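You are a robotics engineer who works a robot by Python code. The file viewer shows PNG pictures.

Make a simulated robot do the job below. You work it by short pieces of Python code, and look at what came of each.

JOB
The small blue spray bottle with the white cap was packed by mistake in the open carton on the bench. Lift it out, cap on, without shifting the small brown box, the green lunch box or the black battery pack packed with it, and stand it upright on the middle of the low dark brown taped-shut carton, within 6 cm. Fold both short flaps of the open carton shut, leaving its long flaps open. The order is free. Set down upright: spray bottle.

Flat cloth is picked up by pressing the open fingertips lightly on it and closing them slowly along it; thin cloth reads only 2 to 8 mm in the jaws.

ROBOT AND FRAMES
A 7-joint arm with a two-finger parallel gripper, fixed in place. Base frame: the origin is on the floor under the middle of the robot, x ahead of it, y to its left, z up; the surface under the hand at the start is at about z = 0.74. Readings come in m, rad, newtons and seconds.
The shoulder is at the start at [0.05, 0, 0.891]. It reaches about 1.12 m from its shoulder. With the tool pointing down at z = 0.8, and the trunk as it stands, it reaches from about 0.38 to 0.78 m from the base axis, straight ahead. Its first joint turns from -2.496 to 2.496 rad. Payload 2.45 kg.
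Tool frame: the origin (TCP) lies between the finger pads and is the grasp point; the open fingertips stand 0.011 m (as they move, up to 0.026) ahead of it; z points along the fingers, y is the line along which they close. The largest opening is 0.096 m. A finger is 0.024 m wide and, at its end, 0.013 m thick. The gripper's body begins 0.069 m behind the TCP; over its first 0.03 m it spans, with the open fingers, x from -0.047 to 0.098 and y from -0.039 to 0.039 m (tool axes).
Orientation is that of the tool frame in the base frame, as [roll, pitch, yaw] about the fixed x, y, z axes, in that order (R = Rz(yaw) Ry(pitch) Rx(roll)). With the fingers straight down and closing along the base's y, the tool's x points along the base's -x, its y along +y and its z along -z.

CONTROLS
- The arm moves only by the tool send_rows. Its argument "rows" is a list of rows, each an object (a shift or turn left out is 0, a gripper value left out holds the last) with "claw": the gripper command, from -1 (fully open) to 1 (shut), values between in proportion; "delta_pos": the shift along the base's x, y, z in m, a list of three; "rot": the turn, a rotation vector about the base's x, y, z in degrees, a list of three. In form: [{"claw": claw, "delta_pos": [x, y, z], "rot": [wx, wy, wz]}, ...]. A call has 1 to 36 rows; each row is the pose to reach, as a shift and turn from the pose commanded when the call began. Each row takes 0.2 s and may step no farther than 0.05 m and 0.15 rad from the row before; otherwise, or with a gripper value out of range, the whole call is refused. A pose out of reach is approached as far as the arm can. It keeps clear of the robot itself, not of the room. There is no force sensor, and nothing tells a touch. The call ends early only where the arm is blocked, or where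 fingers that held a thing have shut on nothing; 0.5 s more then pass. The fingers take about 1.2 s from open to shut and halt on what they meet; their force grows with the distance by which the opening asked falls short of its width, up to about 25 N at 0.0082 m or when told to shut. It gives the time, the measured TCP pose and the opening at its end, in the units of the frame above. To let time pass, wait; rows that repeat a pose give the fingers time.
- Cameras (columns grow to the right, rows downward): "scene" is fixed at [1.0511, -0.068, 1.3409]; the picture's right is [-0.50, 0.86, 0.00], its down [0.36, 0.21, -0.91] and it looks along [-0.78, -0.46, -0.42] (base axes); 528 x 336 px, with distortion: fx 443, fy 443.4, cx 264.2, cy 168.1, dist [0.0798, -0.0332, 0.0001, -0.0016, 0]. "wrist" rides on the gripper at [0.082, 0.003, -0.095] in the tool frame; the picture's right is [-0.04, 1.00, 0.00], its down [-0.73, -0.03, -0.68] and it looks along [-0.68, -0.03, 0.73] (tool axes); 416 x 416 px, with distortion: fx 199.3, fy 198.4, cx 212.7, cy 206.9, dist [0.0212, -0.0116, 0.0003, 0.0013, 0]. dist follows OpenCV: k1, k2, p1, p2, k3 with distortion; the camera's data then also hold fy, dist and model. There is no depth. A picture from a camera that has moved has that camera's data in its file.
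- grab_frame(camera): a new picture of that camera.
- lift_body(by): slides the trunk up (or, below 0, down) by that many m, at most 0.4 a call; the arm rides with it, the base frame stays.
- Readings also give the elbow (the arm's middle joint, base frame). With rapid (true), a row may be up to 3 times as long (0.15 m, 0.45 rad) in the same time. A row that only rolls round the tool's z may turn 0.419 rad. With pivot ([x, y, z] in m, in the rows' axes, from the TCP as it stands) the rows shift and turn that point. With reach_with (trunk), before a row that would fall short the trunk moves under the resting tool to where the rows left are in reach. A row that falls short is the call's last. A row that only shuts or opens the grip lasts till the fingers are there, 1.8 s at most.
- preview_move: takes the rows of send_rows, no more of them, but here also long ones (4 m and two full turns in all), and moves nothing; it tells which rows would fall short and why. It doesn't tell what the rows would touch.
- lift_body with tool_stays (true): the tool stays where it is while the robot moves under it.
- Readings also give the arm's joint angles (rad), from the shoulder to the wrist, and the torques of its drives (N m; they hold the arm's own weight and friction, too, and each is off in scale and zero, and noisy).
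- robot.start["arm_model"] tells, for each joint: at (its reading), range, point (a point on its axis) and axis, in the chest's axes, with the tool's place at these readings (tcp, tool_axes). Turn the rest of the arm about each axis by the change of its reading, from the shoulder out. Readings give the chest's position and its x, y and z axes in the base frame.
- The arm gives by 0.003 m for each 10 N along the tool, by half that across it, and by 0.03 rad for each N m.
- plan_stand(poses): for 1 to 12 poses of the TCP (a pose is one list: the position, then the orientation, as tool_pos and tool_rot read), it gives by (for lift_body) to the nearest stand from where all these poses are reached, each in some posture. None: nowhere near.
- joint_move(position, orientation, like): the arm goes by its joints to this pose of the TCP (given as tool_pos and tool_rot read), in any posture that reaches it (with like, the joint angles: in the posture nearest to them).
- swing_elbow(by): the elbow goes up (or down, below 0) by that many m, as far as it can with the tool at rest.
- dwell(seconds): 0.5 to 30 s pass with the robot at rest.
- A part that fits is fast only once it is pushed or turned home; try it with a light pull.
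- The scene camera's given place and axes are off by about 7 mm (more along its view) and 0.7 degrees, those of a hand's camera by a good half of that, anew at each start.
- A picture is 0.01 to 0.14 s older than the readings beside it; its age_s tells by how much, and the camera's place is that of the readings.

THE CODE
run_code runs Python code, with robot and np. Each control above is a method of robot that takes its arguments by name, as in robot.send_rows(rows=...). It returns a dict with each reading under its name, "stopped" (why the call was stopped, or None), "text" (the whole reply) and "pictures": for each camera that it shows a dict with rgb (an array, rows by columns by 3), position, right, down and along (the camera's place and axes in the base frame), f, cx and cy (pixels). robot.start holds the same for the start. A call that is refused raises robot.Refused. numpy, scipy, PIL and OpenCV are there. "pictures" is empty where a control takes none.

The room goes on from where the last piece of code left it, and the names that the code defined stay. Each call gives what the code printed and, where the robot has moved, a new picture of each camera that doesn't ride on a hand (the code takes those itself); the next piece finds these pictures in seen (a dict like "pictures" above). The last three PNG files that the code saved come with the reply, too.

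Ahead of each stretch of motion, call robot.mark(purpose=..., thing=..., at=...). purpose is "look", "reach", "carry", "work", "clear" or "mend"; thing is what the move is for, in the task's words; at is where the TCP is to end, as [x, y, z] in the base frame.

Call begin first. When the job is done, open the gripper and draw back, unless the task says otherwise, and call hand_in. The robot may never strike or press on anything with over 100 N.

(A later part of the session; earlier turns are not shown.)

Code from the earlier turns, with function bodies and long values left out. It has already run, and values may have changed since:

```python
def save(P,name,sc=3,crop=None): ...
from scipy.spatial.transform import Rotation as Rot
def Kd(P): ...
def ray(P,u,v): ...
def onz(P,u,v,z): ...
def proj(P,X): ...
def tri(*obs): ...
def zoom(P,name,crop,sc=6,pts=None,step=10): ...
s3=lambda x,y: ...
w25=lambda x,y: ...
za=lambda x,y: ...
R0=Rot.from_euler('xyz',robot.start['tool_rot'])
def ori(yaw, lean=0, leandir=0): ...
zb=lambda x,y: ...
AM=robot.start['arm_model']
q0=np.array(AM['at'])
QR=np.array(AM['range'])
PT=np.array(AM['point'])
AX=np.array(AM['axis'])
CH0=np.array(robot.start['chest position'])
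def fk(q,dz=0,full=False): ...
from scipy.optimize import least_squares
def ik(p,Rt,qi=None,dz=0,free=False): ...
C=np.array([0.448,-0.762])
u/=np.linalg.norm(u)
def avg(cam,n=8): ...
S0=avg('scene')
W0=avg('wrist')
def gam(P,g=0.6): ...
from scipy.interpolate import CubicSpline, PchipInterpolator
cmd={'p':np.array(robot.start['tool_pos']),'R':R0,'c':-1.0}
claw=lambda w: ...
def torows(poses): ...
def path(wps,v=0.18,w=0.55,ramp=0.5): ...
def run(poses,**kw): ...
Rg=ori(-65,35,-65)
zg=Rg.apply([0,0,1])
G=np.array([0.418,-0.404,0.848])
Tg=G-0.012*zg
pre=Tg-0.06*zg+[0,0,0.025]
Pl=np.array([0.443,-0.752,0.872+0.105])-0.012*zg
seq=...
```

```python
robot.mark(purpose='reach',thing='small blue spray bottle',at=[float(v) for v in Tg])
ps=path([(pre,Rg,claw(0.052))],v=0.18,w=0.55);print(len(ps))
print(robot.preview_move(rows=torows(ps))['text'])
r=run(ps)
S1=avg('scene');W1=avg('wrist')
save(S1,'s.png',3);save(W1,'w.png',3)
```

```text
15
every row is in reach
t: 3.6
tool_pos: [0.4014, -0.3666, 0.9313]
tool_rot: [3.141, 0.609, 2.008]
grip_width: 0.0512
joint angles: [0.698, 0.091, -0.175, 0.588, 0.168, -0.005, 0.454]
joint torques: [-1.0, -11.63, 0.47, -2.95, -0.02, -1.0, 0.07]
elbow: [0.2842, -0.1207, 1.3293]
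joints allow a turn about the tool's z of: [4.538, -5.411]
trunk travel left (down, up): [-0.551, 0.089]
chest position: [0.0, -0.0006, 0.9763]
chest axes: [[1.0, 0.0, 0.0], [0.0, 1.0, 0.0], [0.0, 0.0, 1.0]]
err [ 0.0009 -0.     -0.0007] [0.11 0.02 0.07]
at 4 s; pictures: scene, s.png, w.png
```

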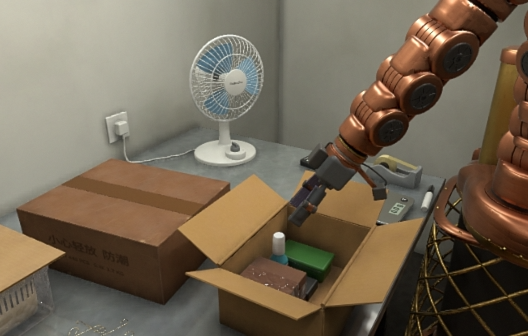

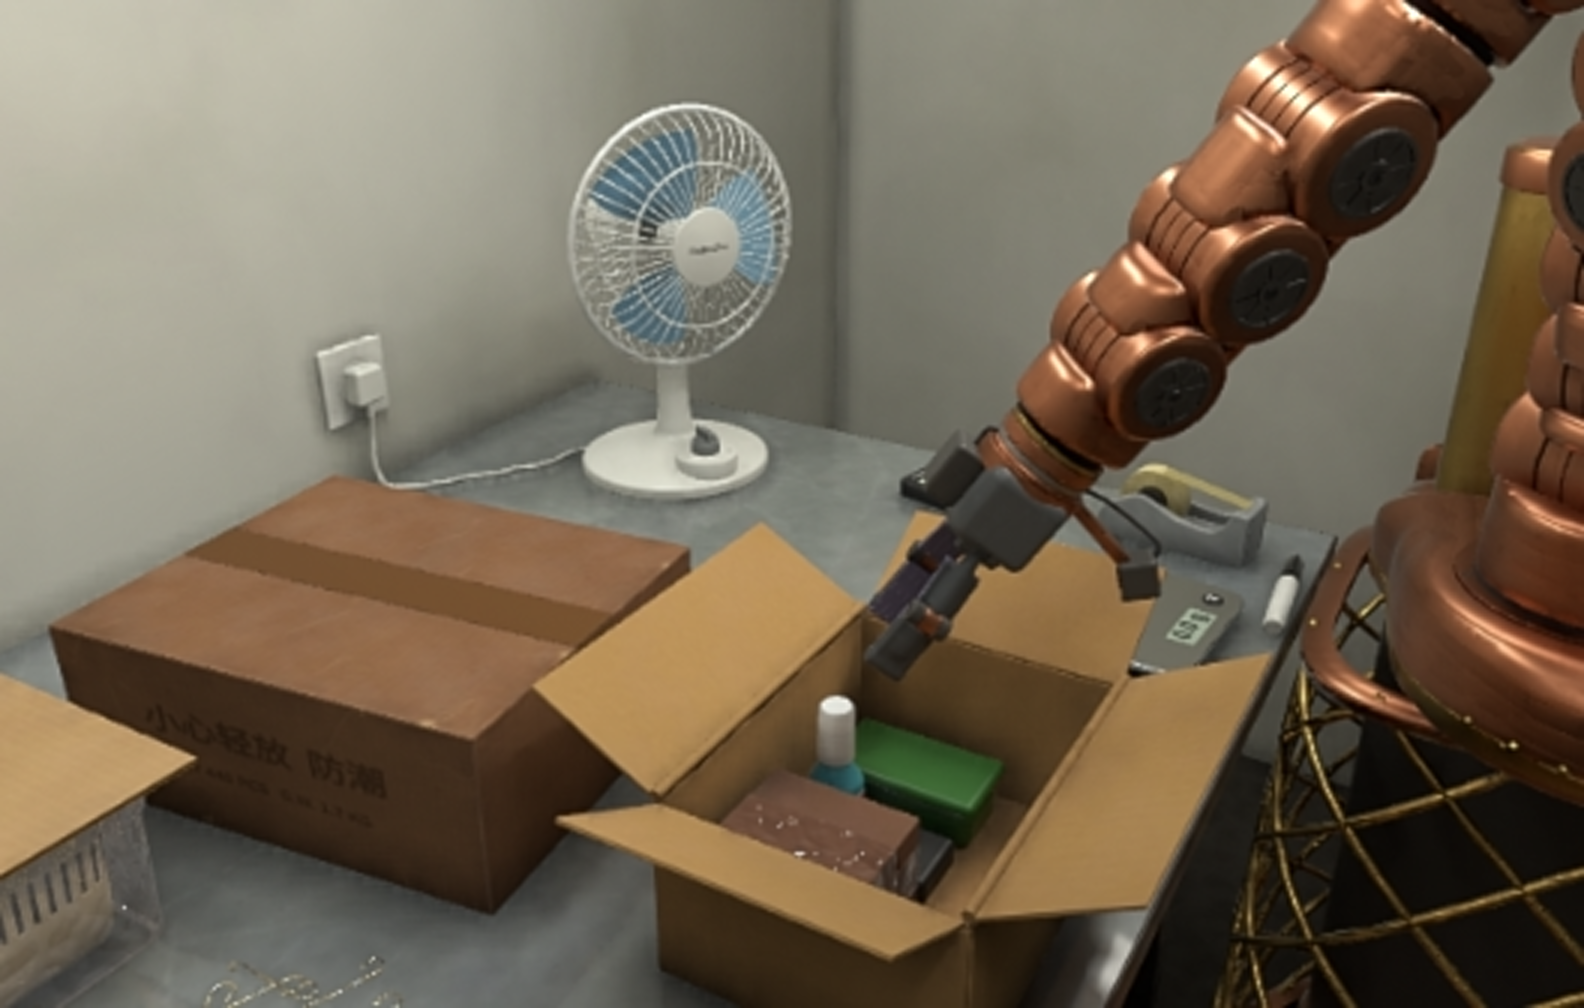

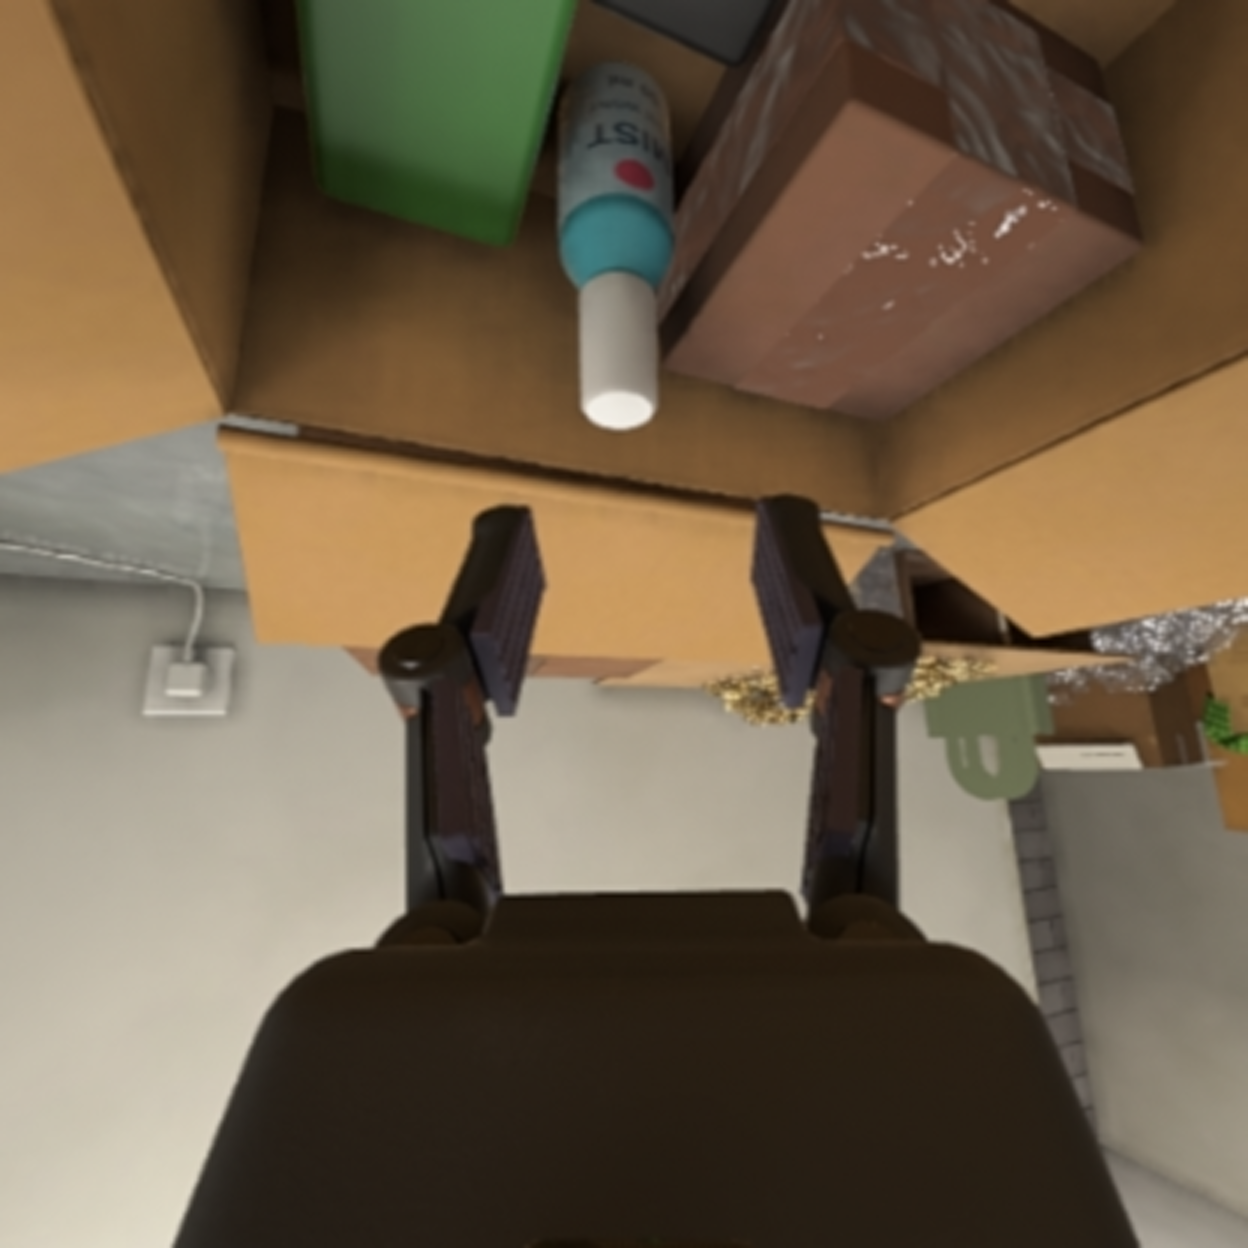

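```python
z12=lambda x,y:(240+x/12-.5,220+y/12-.5)
d3=lambda x,y:((x+.5)/3-.5,(y+.5)/3-.5)
d6=lambda x,y:(x/6-.5,y/6-.5)
zc=lambda x,y:(50+x/4-.5,160+y/4-.5)
z7=lambda x,y:(350+x/7-.5,40+y/7-.5)
zs=lambda x,y:(x/6-.5,140+y/6-.5)
views={'S':S0,'W0':W0,'W1':W1}
tp={'W0':(np.array(robot.start['tool_pos']),R0),'W1':(np.array(r['tool_pos']),Rot.from_euler('xyz',r['tool_rot']))}
OB={'cap':{'S':z12(467,184),'W1':d3(619,409),'W0':(1,9)},
'b--':{'S':z12(235,437),'W0':d6(104,218),'W1':d3(664,368)},
'b-+':{'S':z12(800,632),'W0':d6(505,178),'W1':d3(851,99)},
'b++':{'W0':d6(682,668),'W1':d3(1142,243)},
'b+-':{'W0':d6(345,684),'W1':d3(882,421)},
'lf--':{'S':za(503,85),'W1':d3(258,641)},
'lh--':{'S':za(705,247),'W1':d3(219,432)},
'lh+-':{'S':za(282,627),'W0':d6(222,772),'W1':d3(893,535)},
'so1':{'S':d3(316,352),'W1':d3(229,715)},'so2':{'S':d3(378,334),'W1':d3(142,716)},'so3':{'S':d3(331,431),'W1':d3(235,646)},
'sf+-':{'S':za(92,679),'W0':d6(313,1110)},'sf++':{'S':za(762,961),'W0':d6(947,1087)},'lf++':{'S':za(1273,850),'W0':d6(1224,795)},
'lh++':{'S':za(917,872),'W0':d6(912,742)},
}
# points riding with the tool: knuckle centres (+x face), pad tip corners
def corr(P,x):
    B=np.array([P['right'],P['down'],P['along']]).T; U,_,Vt=np.linalg.svd(B);B=U@Vt
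    B2=B@Rot.from_rotvec(x[3:]).as_matrix();Q=dict(P);Q.update(position=P['position']+B@x[:3],right=B2[:,0],down=B2[:,1],along=B2[:,2]);return Q
def BA():
    names=list(OB);X0=np.array([tri(*[(views[k],*uv) for k,uv in OB[n].items()])[0] for n in names])
    def f(x):
        V={k:corr(P,x[:6] if k[0]=='S' else x[6:12]) for k,P in views.items()};res=[x[:3]/[.005,.005,.008],x[3:6]/.009,x[6:9]/.003,x[9:12]/.005]
        e=x[12:16];res.append((e-[0.011,0.023,0.011,0])/[0.001,0.002,0.001,1])
        for k,hw,zt,uvs in (('W0',.048,e[0],[zc(358,87),zc(397,192),zc(970,60),zc(938,172)]),('W1',.0256,e[1],[d3(529,508),d3(547,583),d3(756,499),d3(752,577)])):
            Xs=tp[k][0]+tp[k][1].apply([[e[2],-hw,zt],[-e[2],-hw,zt],[e[2],hw,zt],[-e[2],hw,zt]]);res.append(((proj(V[k],Xs)-uvs)/1.0).ravel())
        Xs=tp['W0'][0]+tp['W0'][1].apply([[-e[2],-.048,e[0]],[-e[2],.048,e[0]]]);res.append(((proj(V['S'],Xs)-[z7(192,942),z7(768,1066)])/1.0).ravel())
        X=x[16:].reshape(-1,3)
        for n,Xi in zip(names,X):
            for k,uv in OB[n].items(): res.append((proj(V[k],Xi)[0]-uv)/0.7)
        return np.concatenate(res)
    s=least_squares(f,np.r_[np.zeros(12),.011,.023,.011,0,X0.ravel()],loss='soft_l1',x_scale=0.01)
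    print('rms',np.sqrt(np.mean(s.fun**2)),'max',abs(s.fun).max(),s.x[:16].round(4))
    return s.x[:6],s.x[6:12],dict(zip(names,s.x[16:].reshape(-1,3)))
cS,cW,X=BA()
for n in X: print(n,X[n].round(4))
Sc=corr(S1,cS);Wc=corr(W1,cW)
cp=X['cap'];th=np.linspace(0,2*np.pi,16,endpoint=False)
ring=lambda c,rad,z:np.c_[c[0]+rad*np.cos(th),c[1]+rad*np.sin(th),np.full(16,z)]
M=np.r_[ring(cp,.0105,cp[2]),ring(cp,.0125,cp[2]-.042),ring(cp,.018,cp[2]-.06),ring(cp,.018,.744)]
zoom(gam(W1),'a.png',(150,0,270,160),7,proj(Wc,M));zoom(gam(S1),'b.png',(240,220,350,310),10,proj(Sc,M))
```

```text
rms 0.6222386717800457 max 2.7283705652035337 [ 0.0032  0.0006  0.0007 -0.005  -0.0008 -0.0004 -0.     -0.0013 -0.001
  0.0023 -0.0038  0.0017  0.0106  0.0245  0.0114 -0.    ]
cap [ 0.4141 -0.406   0.8574]
b-- [ 0.4419 -0.4324  0.8182]
b-+ [ 0.4408 -0.332   0.8176]
b++ [ 0.5506 -0.3324  0.816 ]
b+- [ 0.5503 -0.434   0.8172]
lf-- [ 0.3054 -0.5281  0.9131]
lh-- [ 0.3044 -0.4439  0.8675]
lh+- [ 0.5581 -0.4444  0.8672]
so1 [ 0.1816 -1.128   0.9024]
so2 [ 0.0969 -1.13    0.9005]
so3 [ 0.1788 -1.1283  0.8165]
sf+- [ 0.641  -0.4432  0.9091]
sf++ [ 0.6414 -0.2546  0.9083]
lf++ [ 0.5566 -0.1669  0.914 ]
lh++ [ 0.5568 -0.2523  0.8681]
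at 4 s; pictures: a.png, b.png
```

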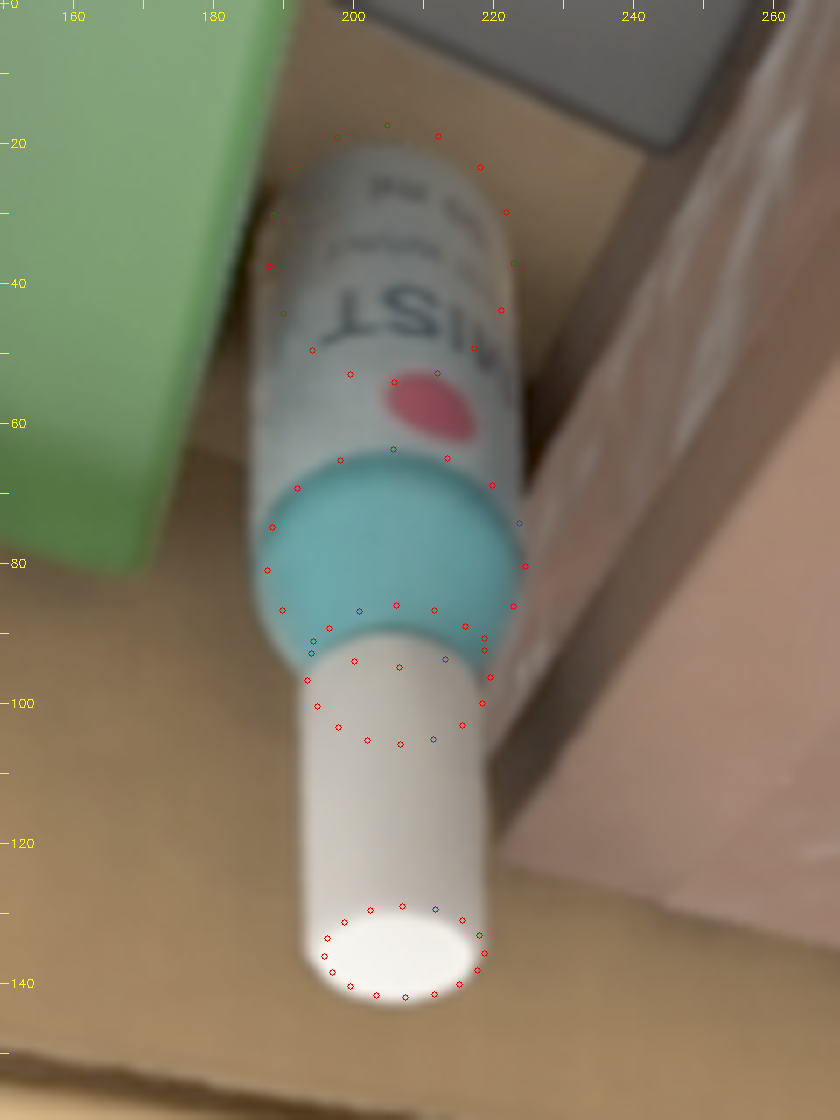

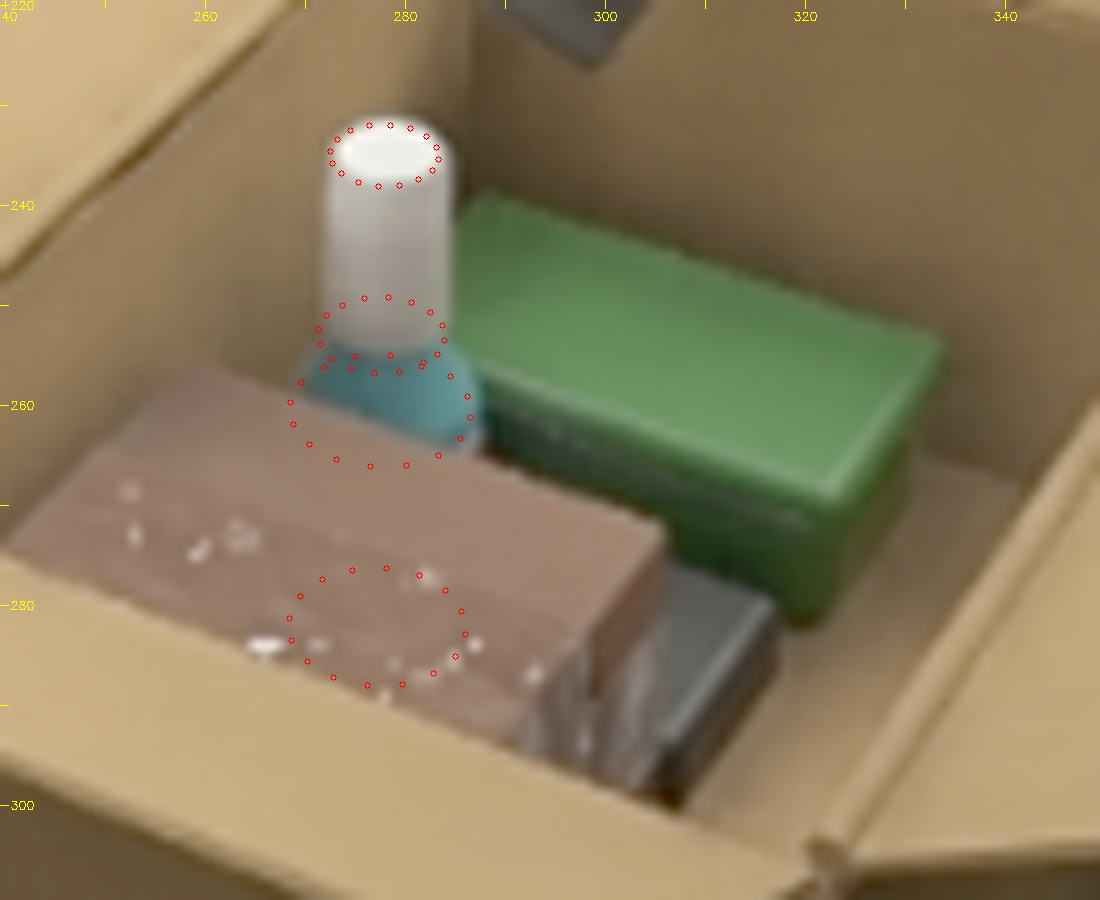

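```python
G=np.array([0.4138,-0.4057,0.8425]);Tg=G-0.012*zg
robot.mark(purpose='reach',thing='small blue spray bottle',at=[float(v) for v in Tg])
r=run(path([(Tg,Rg,claw(0.043))],v=0.09))
S2=avg('scene');W2=avg('wrist')
zoom(gam(S2),'s.png',(220,160,400,320),6);save(gam(W2),'w.png',2.5)
Rt=Rot.from_euler('xyz',r['tool_rot'])
print(proj(corr(W2,cW),np.array(r['tool_pos'])+Rt.apply([0,0,.012]))*2.5)
```

```text
t: 5.6
tool_pos: [0.411, -0.4005, 0.8531]
tool_rot: [-3.139, 0.615, 2.009]
grip_width: 0.0441
joint angles: [0.757, 0.171, -0.183, 0.576, 0.183, -0.072, 0.459]
joint torques: [-0.86, -12.9, 1.05, -2.7, 0.11, -0.87, 0.07]
elbow: [0.3268, -0.1698, 1.269]
joints allow a turn about the tool's z of: [4.363, -5.236]
trunk travel left (down, up): [-0.551, 0.089]
chest position: [0.0, -0.0006, 0.9763]
chest axes: [[1.0, 0.0, 0.0], [0.0, 1.0, 0.0], [0.0, 0.0, 1.0]]
err [ 0.0001 -0.001   0.0008] [-0.27  0.01  0.02]
[[535.02780121 482.43067248]]
at 6 s; pictures: scene, s.png, w.png
```

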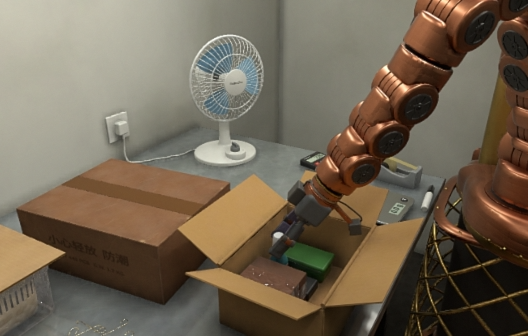

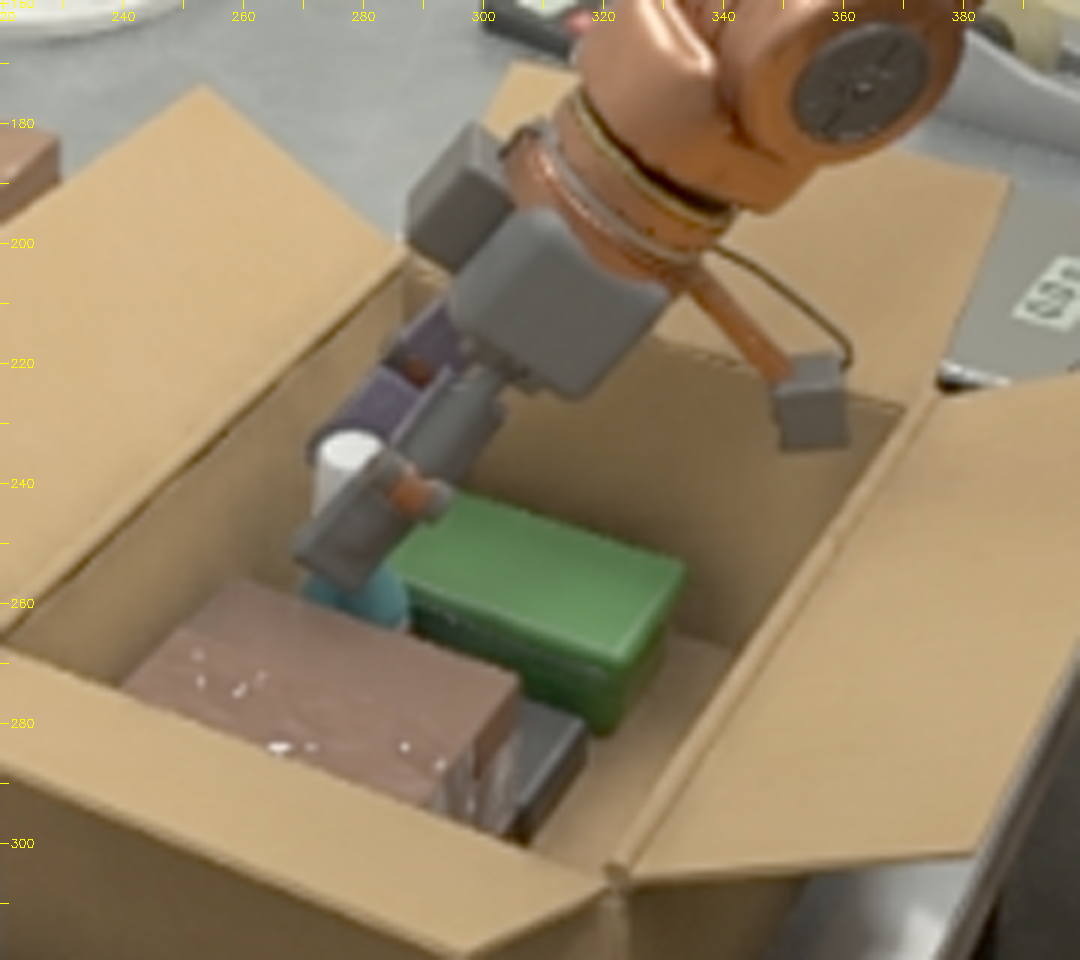

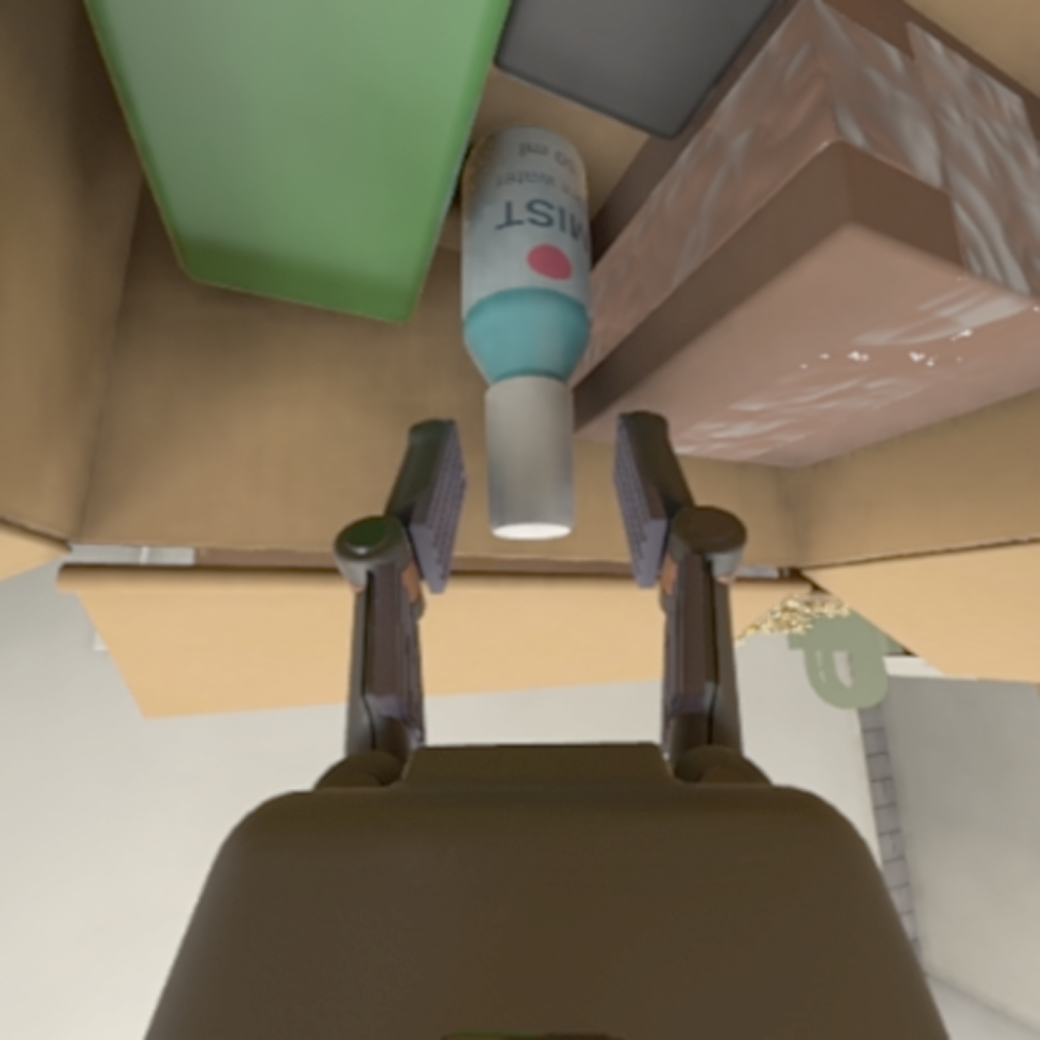

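```python
Tg2=Tg+Rg.apply([0,-0.0016,0])
cg=claw(0.017)
ps=[(Tg+(Tg2-Tg)*min(1,k/2),Rg,claw(w_)) for k,w_ in zip(range(1,7),(0.037,0.031,0.026,0.021,0.017,0.017))]
r=run(ps);Tgrasp=np.array(r['tool_pos'])
W3=avg('wrist',4)
if 0.018<r['grip_width']<0.027:
    robot.mark(purpose='carry',thing='small blue spray bottle',at=[float(v) for v in Pl])
    r=run(path([(Tg2+[0,0,0.025],Rg,cg)],v=0.04))
S4=avg('scene');W4=avg('wrist')
zoom(gam(S4),'s.png',(220,160,400,320),6);save(np.hstack([gam(W3)['rgb'],gam(W4)['rgb']]),'w.png',2)
```

```text
t: 8.0
tool_pos: [0.4089, -0.4015, 0.853]
tool_rot: [-3.139, 0.615, 2.009]
grip_width: 0.0245
joint angles: [0.759, 0.169, -0.182, 0.578, 0.18, -0.073, 0.457]
joint torques: [-0.52, -12.95, 0.92, -2.28, 0.04, -1.03, 0.05]
elbow: [0.3255, -0.1734, 1.2649]
joints allow a turn about the tool's z of: [4.363, -5.236]
trunk travel left (down, up): [-0.551, 0.089]
chest position: [0.0, -0.0006, 0.9763]
chest axes: [[1.0, 0.0, 0.0], [0.0, 1.0, 0.0], [0.0, 0.0, 1.0]]
err [-0.0005 -0.0014  0.0007] [-0.27  0.01  0.02]
t: 9.4
tool_pos: [0.4079, -0.4009, 0.8766]
tool_rot: [-3.139, 0.615, 2.009]
grip_width: 0.0245
joint angles: [0.761, 0.15, -0.176, 0.574, 0.168, -0.051, 0.445]
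joint torques: [-0.88, -12.56, 0.43, -3.29, 0.08, -1.39, 0.07]
elbow: [0.3165, -0.165, 1.2822]
joints allow a turn about the tool's z of: [4.363, -5.236]
trunk travel left (down, up): [-0.551, 0.089]
chest position: [0.0, -0.0006, 0.9763]
chest axes: [[1.0, 0.0, 0.0], [0.0, 1.0, 0.0], [0.0, 0.0, 1.0]]
err [-0.0015 -0.0008 -0.0007] [-0.27  0.01  0.02]
at 9 s; pictures: scene, s.png, w.png
```

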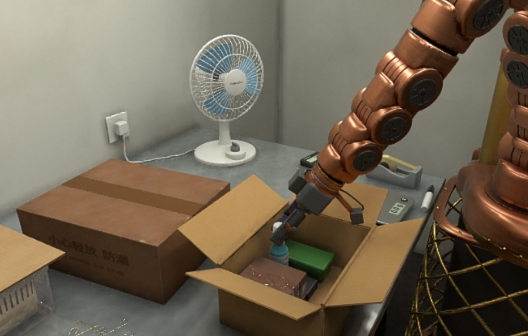

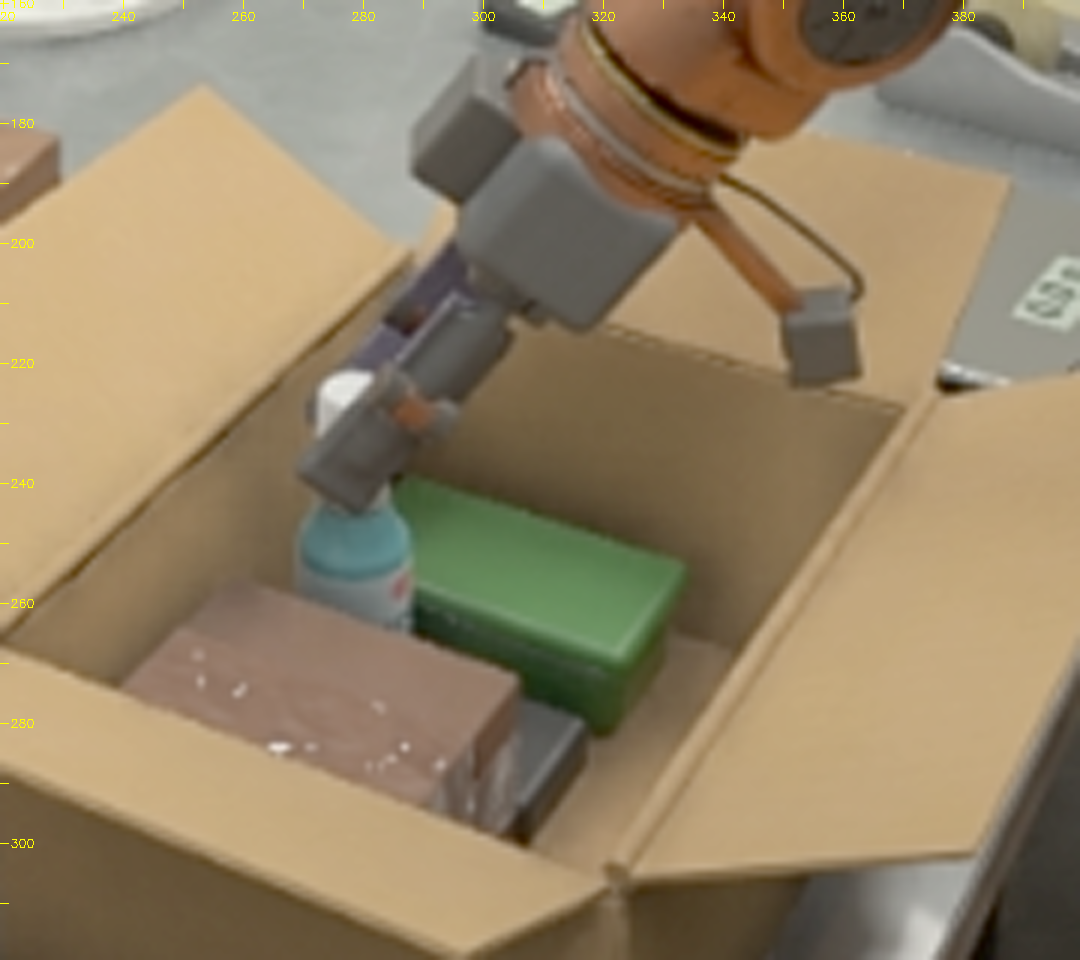

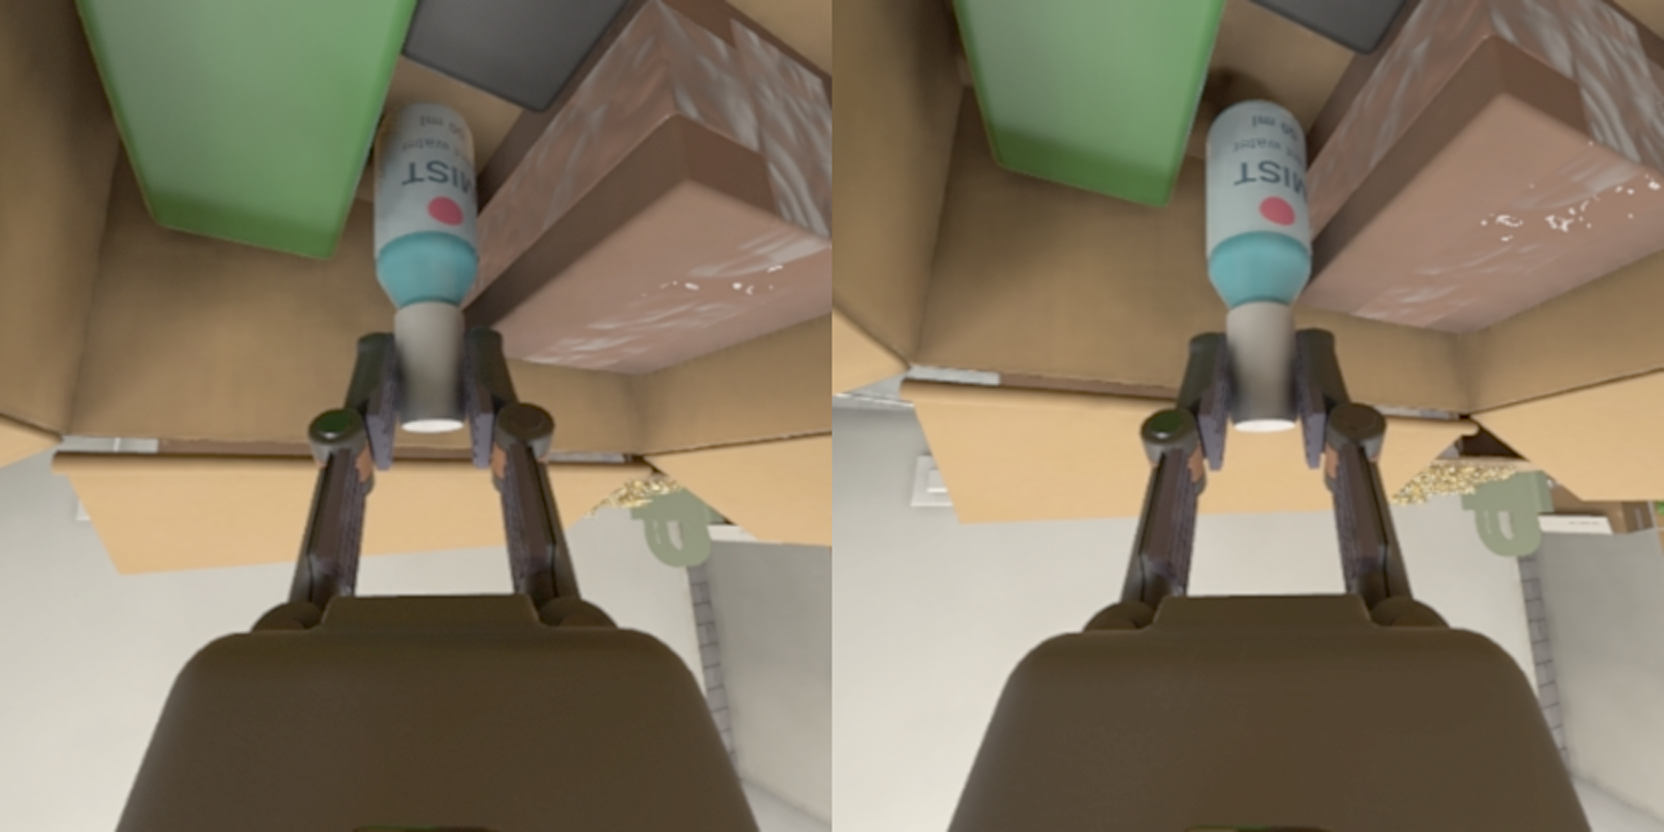

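```python
Sc=corr(S0,cS)
b=onz(Sc,*zs(987,990),.74);print(b, onz(Sc,*za(302,975),.74))
for z in (.865,.87,.875):
    c4=np.array([onz(Sc,*zs(*p),z) for p in [(948,640),(99,413),(667,110),(1379,256)]]);print(z,c4[:,:2].round(3).tolist(),c4.mean(0).round(3))
Pl=np.array([0.443,-0.750,0.872+0.099])-0.012*zg
wp=[(Tg2+[0,0.002,0.125],Rg,cg,0.10),(np.r_[Tg2[0]+0.003,Tg2[1]-0.02,1.04],Rg,cg,0.13),(np.r_[0.421,-0.52,1.062],Rg,cg),(np.r_[0.432,-0.66,1.045],Rg,cg),(Pl+[0,0,0.022],Rg,cg,0.12)]
ps=path(wp,v=0.16);print(len(ps),Pl)
print(np.array([p[0] for p in ps]).round(3))
print(robot.preview_move(rows=torows(ps))['text'])
```

```text
[ 0.57400865 -0.56456132  0.74      ] [ 0.55774999 -0.44606627  0.74      ]
0.865 [[0.565, -0.573], [0.607, -0.918], [0.329, -0.952], [0.289, -0.605]] [ 0.447 -0.762  0.865]
0.87 [[0.57, -0.568], [0.612, -0.909], [0.336, -0.942], [0.297, -0.6]] [ 0.454 -0.755  0.87 ]
0.875 [[0.576, -0.562], [0.616, -0.9], [0.344, -0.933], [0.305, -0.594]] [ 0.46  -0.747  0.875]
22 [ 0.44009115 -0.74376196  0.98082982]
[[ 0.409 -0.4    0.881]
 [ 0.409 -0.399  0.891]
 [ 0.409 -0.399  0.908]
 [ 0.409 -0.398  0.928]
 [ 0.409 -0.398  0.948]
 [ 0.409 -0.398  0.969]
 [ 0.41  -0.4    0.993]
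 [ 0.411 -0.408  1.021]
 [ 0.412 -0.421  1.04 ]
 [ 0.415 -0.443  1.05 ]
 [ 0.418 -0.477  1.058]
 [ 0.42  -0.513  1.062]
 [ 0.423 -0.544  1.061]
 [ 0.425 -0.577  1.059]
 [ 0.428 -0.61   1.054]
 [ 0.43  -0.64   1.049]
 [ 0.433 -0.667  1.043]
 [ 0.435 -0.69   1.035]
 [ 0.437 -0.712  1.025]
 [ 0.439 -0.73   1.013]
 [ 0.44  -0.741  1.006]
 [ 0.44  -0.744  1.003]]
every row is in reach
at 9 s; pictures: scene
```

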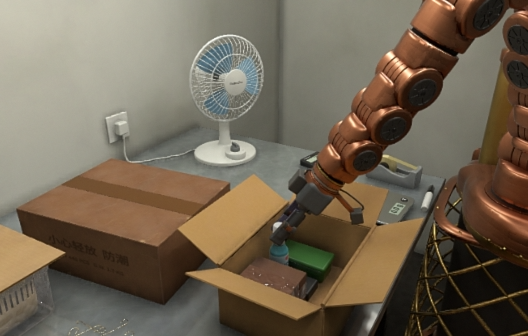

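```python
Pl=np.array([0.453,-0.744,0.873+0.099])-0.012*zg
wp[-1]=(Pl+[0,0,0.022],Rg,cg,0.12);wp[-2]=(np.r_[0.439,-0.66,1.045],Rg,cg)
ps=path(wp,v=0.16)
t=robot.preview_move(rows=torows(ps+[(Pl-[0,0,.005],Rg,cg)]))['text'];print(t)
if t.startswith('every'):
    robot.mark(purpose='carry',thing='small blue spray bottle',at=[float(v) for v in Pl])
    r=run(ps);r5=r
    S5=avg('scene');W5=avg('wrist')
    save(S5,'s.png',3);save(gam(W5),'w.png',3)
```

```text
every row is in reach
t: 14.2
tool_pos: [0.4509, -0.7395, 1.0028]
tool_rot: [-3.14, 0.61, 2.008]
grip_width: 0.0245
joint angles: [1.058, 0.377, 0.0, 0.099, -0.054, 0.335, 0.091]
joint torques: [-0.89, -21.96, -0.05, -8.48, -0.24, -1.32, 0.08]
elbow: [0.277, -0.4037, 1.2307]
joints allow a turn about the tool's z of: [2.967, -3.142]
trunk travel left (down, up): [-0.551, 0.089]
chest position: [0.0, -0.0008, 0.9763]
chest axes: [[1.0, 0.0, 0.0], [0.0, 1.0, 0.0002], [0.0, -0.0002, 1.0]]
err [ 0.0008 -0.0017 -0.001 ] [ 0.01  0.09 -0.  ]
at 14 s; pictures: scene, s.png, w.png
```

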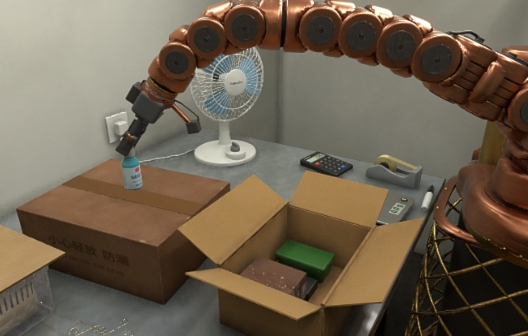

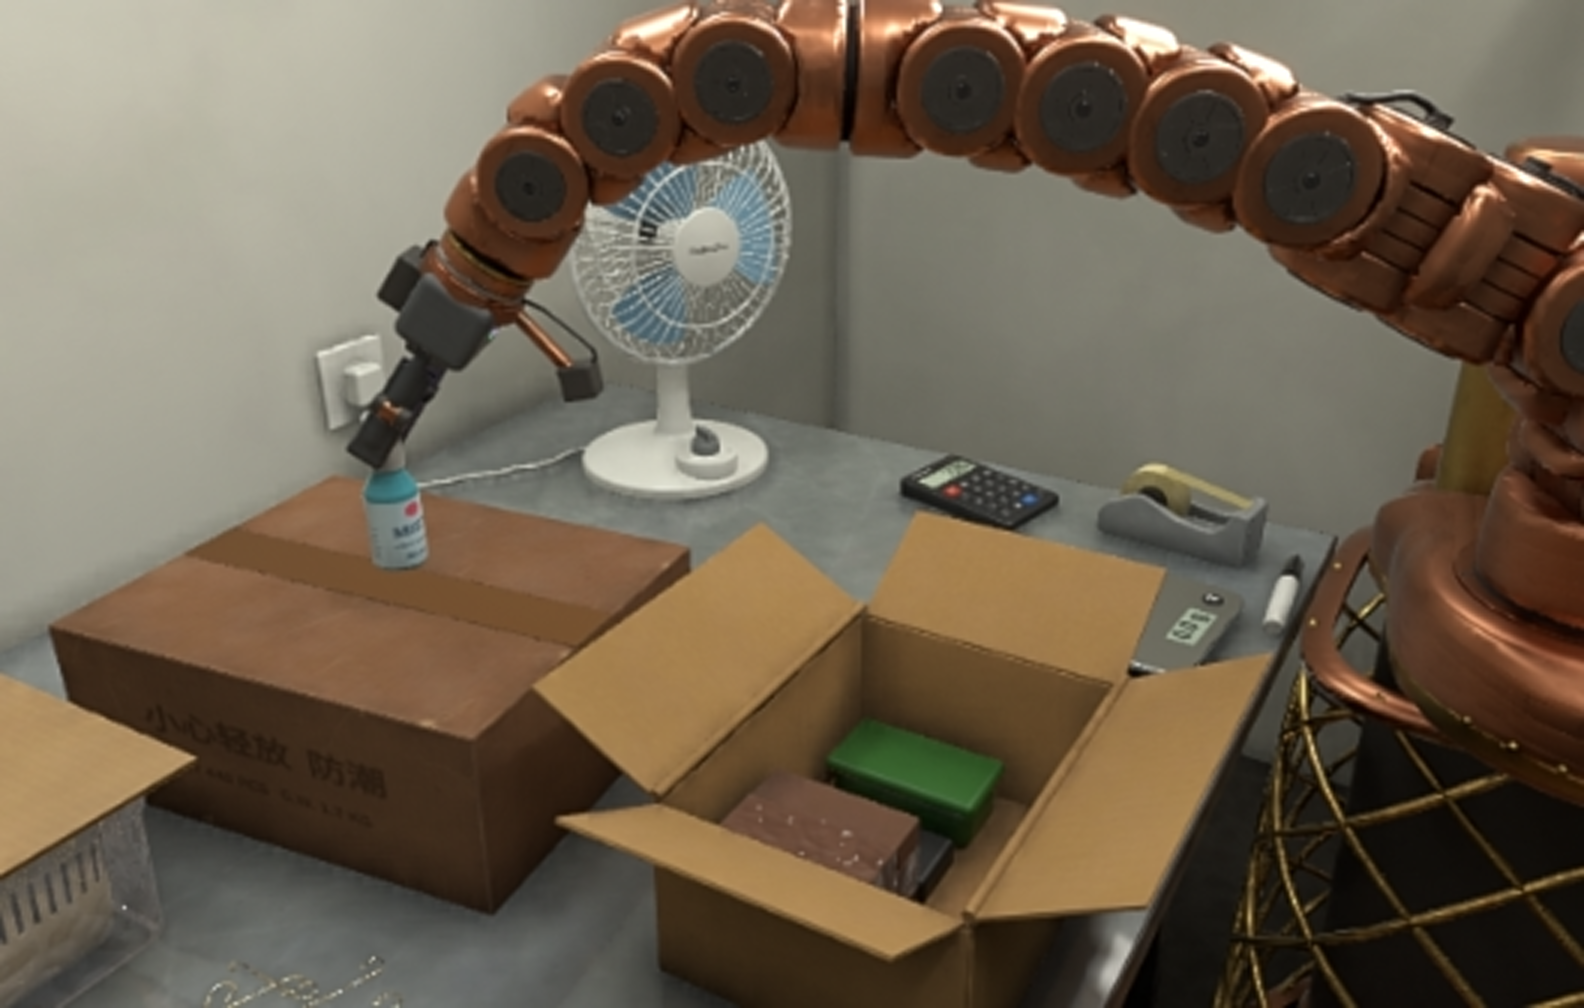

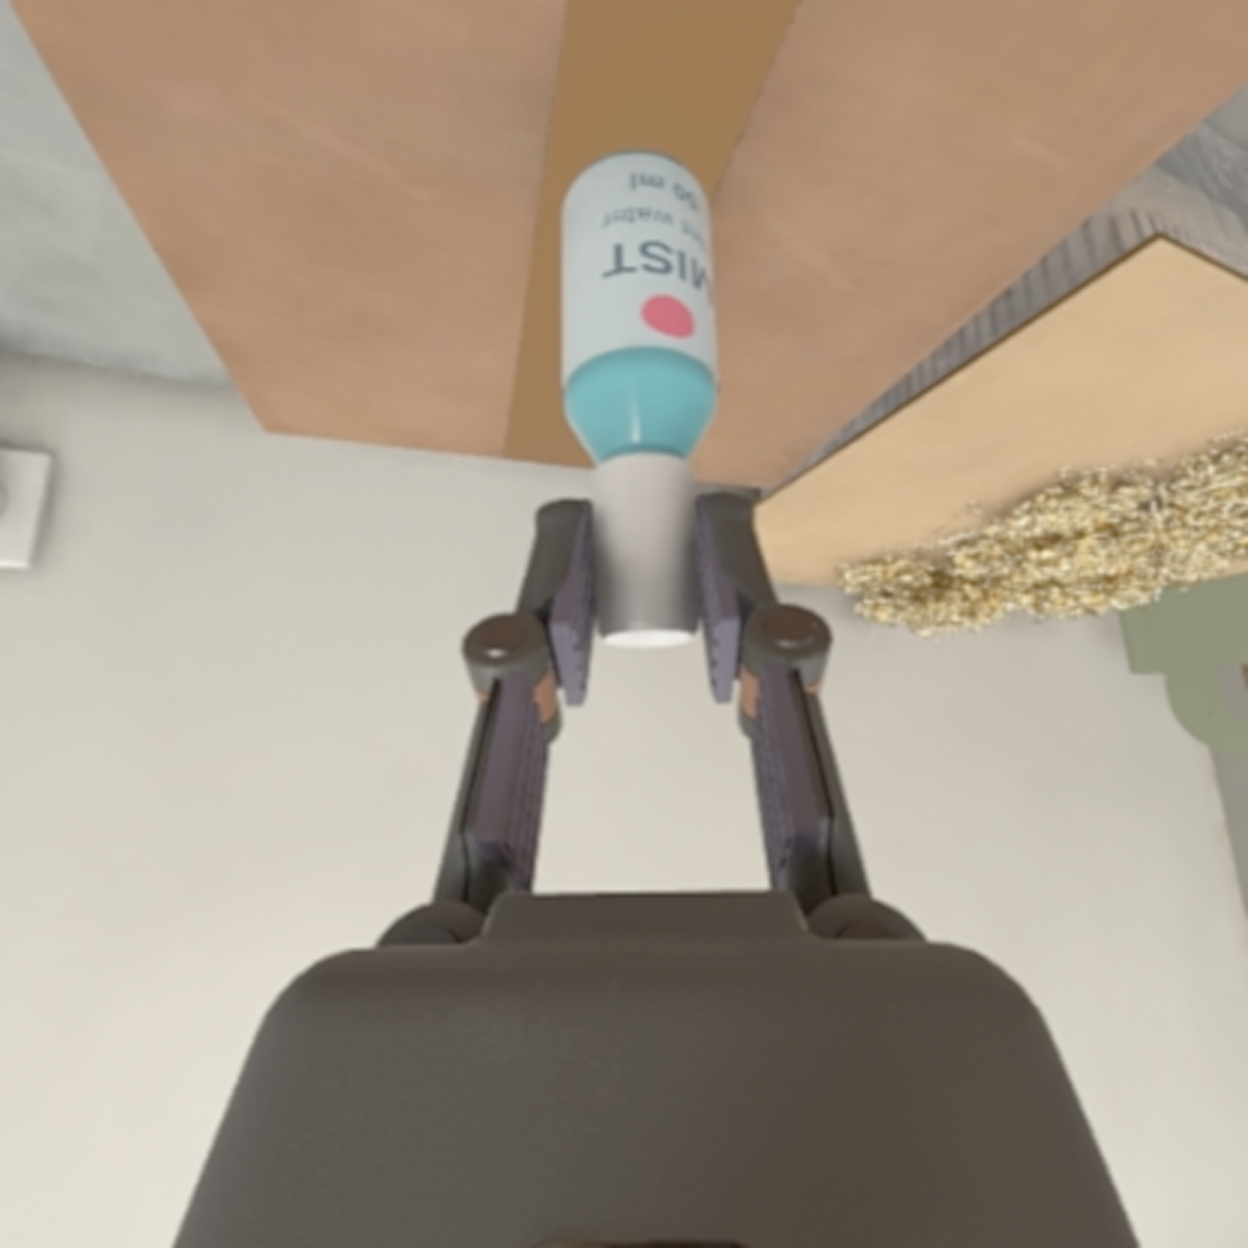

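```python
views['W5']=W5
OB['c--']={'S':zs(667,110),'W5':d3(264,431)}
OB['tape-']={'S':zs(470,213),'W5':d3(504,456)}
OB['board']={'S':zs(396,677),'W5':d3(1160,238)}
OB['so1']['W5']=d3(26,567);OB['so3']['W5']=d3(51,454)
cS,cW,X=BA()
for n in ('cap','c--','tape-','board','lh--','lh++','sf++','sf+-','b++'):print(n,X[n].round(4))
Sc=corr(S5,cS);Wc=corr(W5,cW)
# carton top height from its long edges as seen by the wrist camera vs the scene camera
for z in (.866,.87,.874,.878):
    c4=np.array([onz(Sc,*zs(*p),z) for p in [(948,640),(99,413),(667,110),(1379,256)]])
    def dl(p,a,b): n=np.cross(b-a,[0,0,1]);n/=np.linalg.norm(n);return round(float((p-a)@n),4)
    print(z,dl(onz(Wc,*d3(11,0),z),c4[2],c4[3]),dl(onz(Wc,*d3(1247,86),z),c4[0],c4[1]),dl(onz(Wc,*d3(504,456),z),c4[1],c4[2]),c4.mean(0).round(3))
print('table',[ (z,onz(Sc,*zs(987,990),z).round(4),onz(Sc,*za(302,975),z).round(4)) for z in (.735,.74,.745)])
d=np.array(r5['tool_pos'])-Tgrasp;cp=X['cap']+d;print(cp,d)
M=np.r_[ring(cp,.0105,cp[2]),ring(cp,.018,cp[2]-.059),ring(cp,.017,.744+d[2])]
zoom(gam(W5),'a.png',(160,30,270,230),6,proj(Wc,M));zoom(gam(S5),'b.png',(100,130,170,205),14,proj(Sc,M),step=5)
```

```text
rms 0.6254995975662913 max 2.530234870048673 [ 0.0029  0.0004 -0.003  -0.0045 -0.002   0.0029  0.0002 -0.0015 -0.0007
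  0.0009 -0.0059  0.0005  0.0107  0.0245  0.0114 -0.    ]
cap [ 0.4144 -0.4074  0.8567]
c-- [ 0.3402 -0.9414  0.8744]
tape- [ 0.4533 -0.9242  0.8759]
board [ 0.6504 -0.7205  0.8547]
lh-- [ 0.3038 -0.4459  0.8667]
lh++ [ 0.5576 -0.2533  0.8671]
sf++ [ 0.6424 -0.2556  0.9075]
sf+- [ 0.642  -0.4451  0.9088]
b++ [ 0.5512 -0.3335  0.8153]
0.866 0.0083 -0.021 -0.0009 [ 0.448 -0.765  0.866]
0.87 0.0039 -0.0119 0.0 [ 0.453 -0.759  0.87 ]
0.874 -0.0005 -0.0028 0.001 [ 0.458 -0.754  0.874]
0.878 -0.0049 0.0063 0.002 [ 0.463 -0.748  0.878]
table [(0.735, array([ 0.5714, -0.5714,  0.735 ]), array([ 0.5553, -0.4512,  0.735 ])), (0.74, array([ 0.5754, -0.5673,  0.74  ]), array([ 0.5594, -0.448 ,  0.74  ])), (0.745, array([ 0.5794, -0.5631,  0.745 ]), array([ 0.5635, -0.4448,  0.745 ]))]
[ 0.4564371  -0.74538109  1.00648543] [ 0.042  -0.338   0.1498]
at 14 s; pictures: a.png, b.png
```

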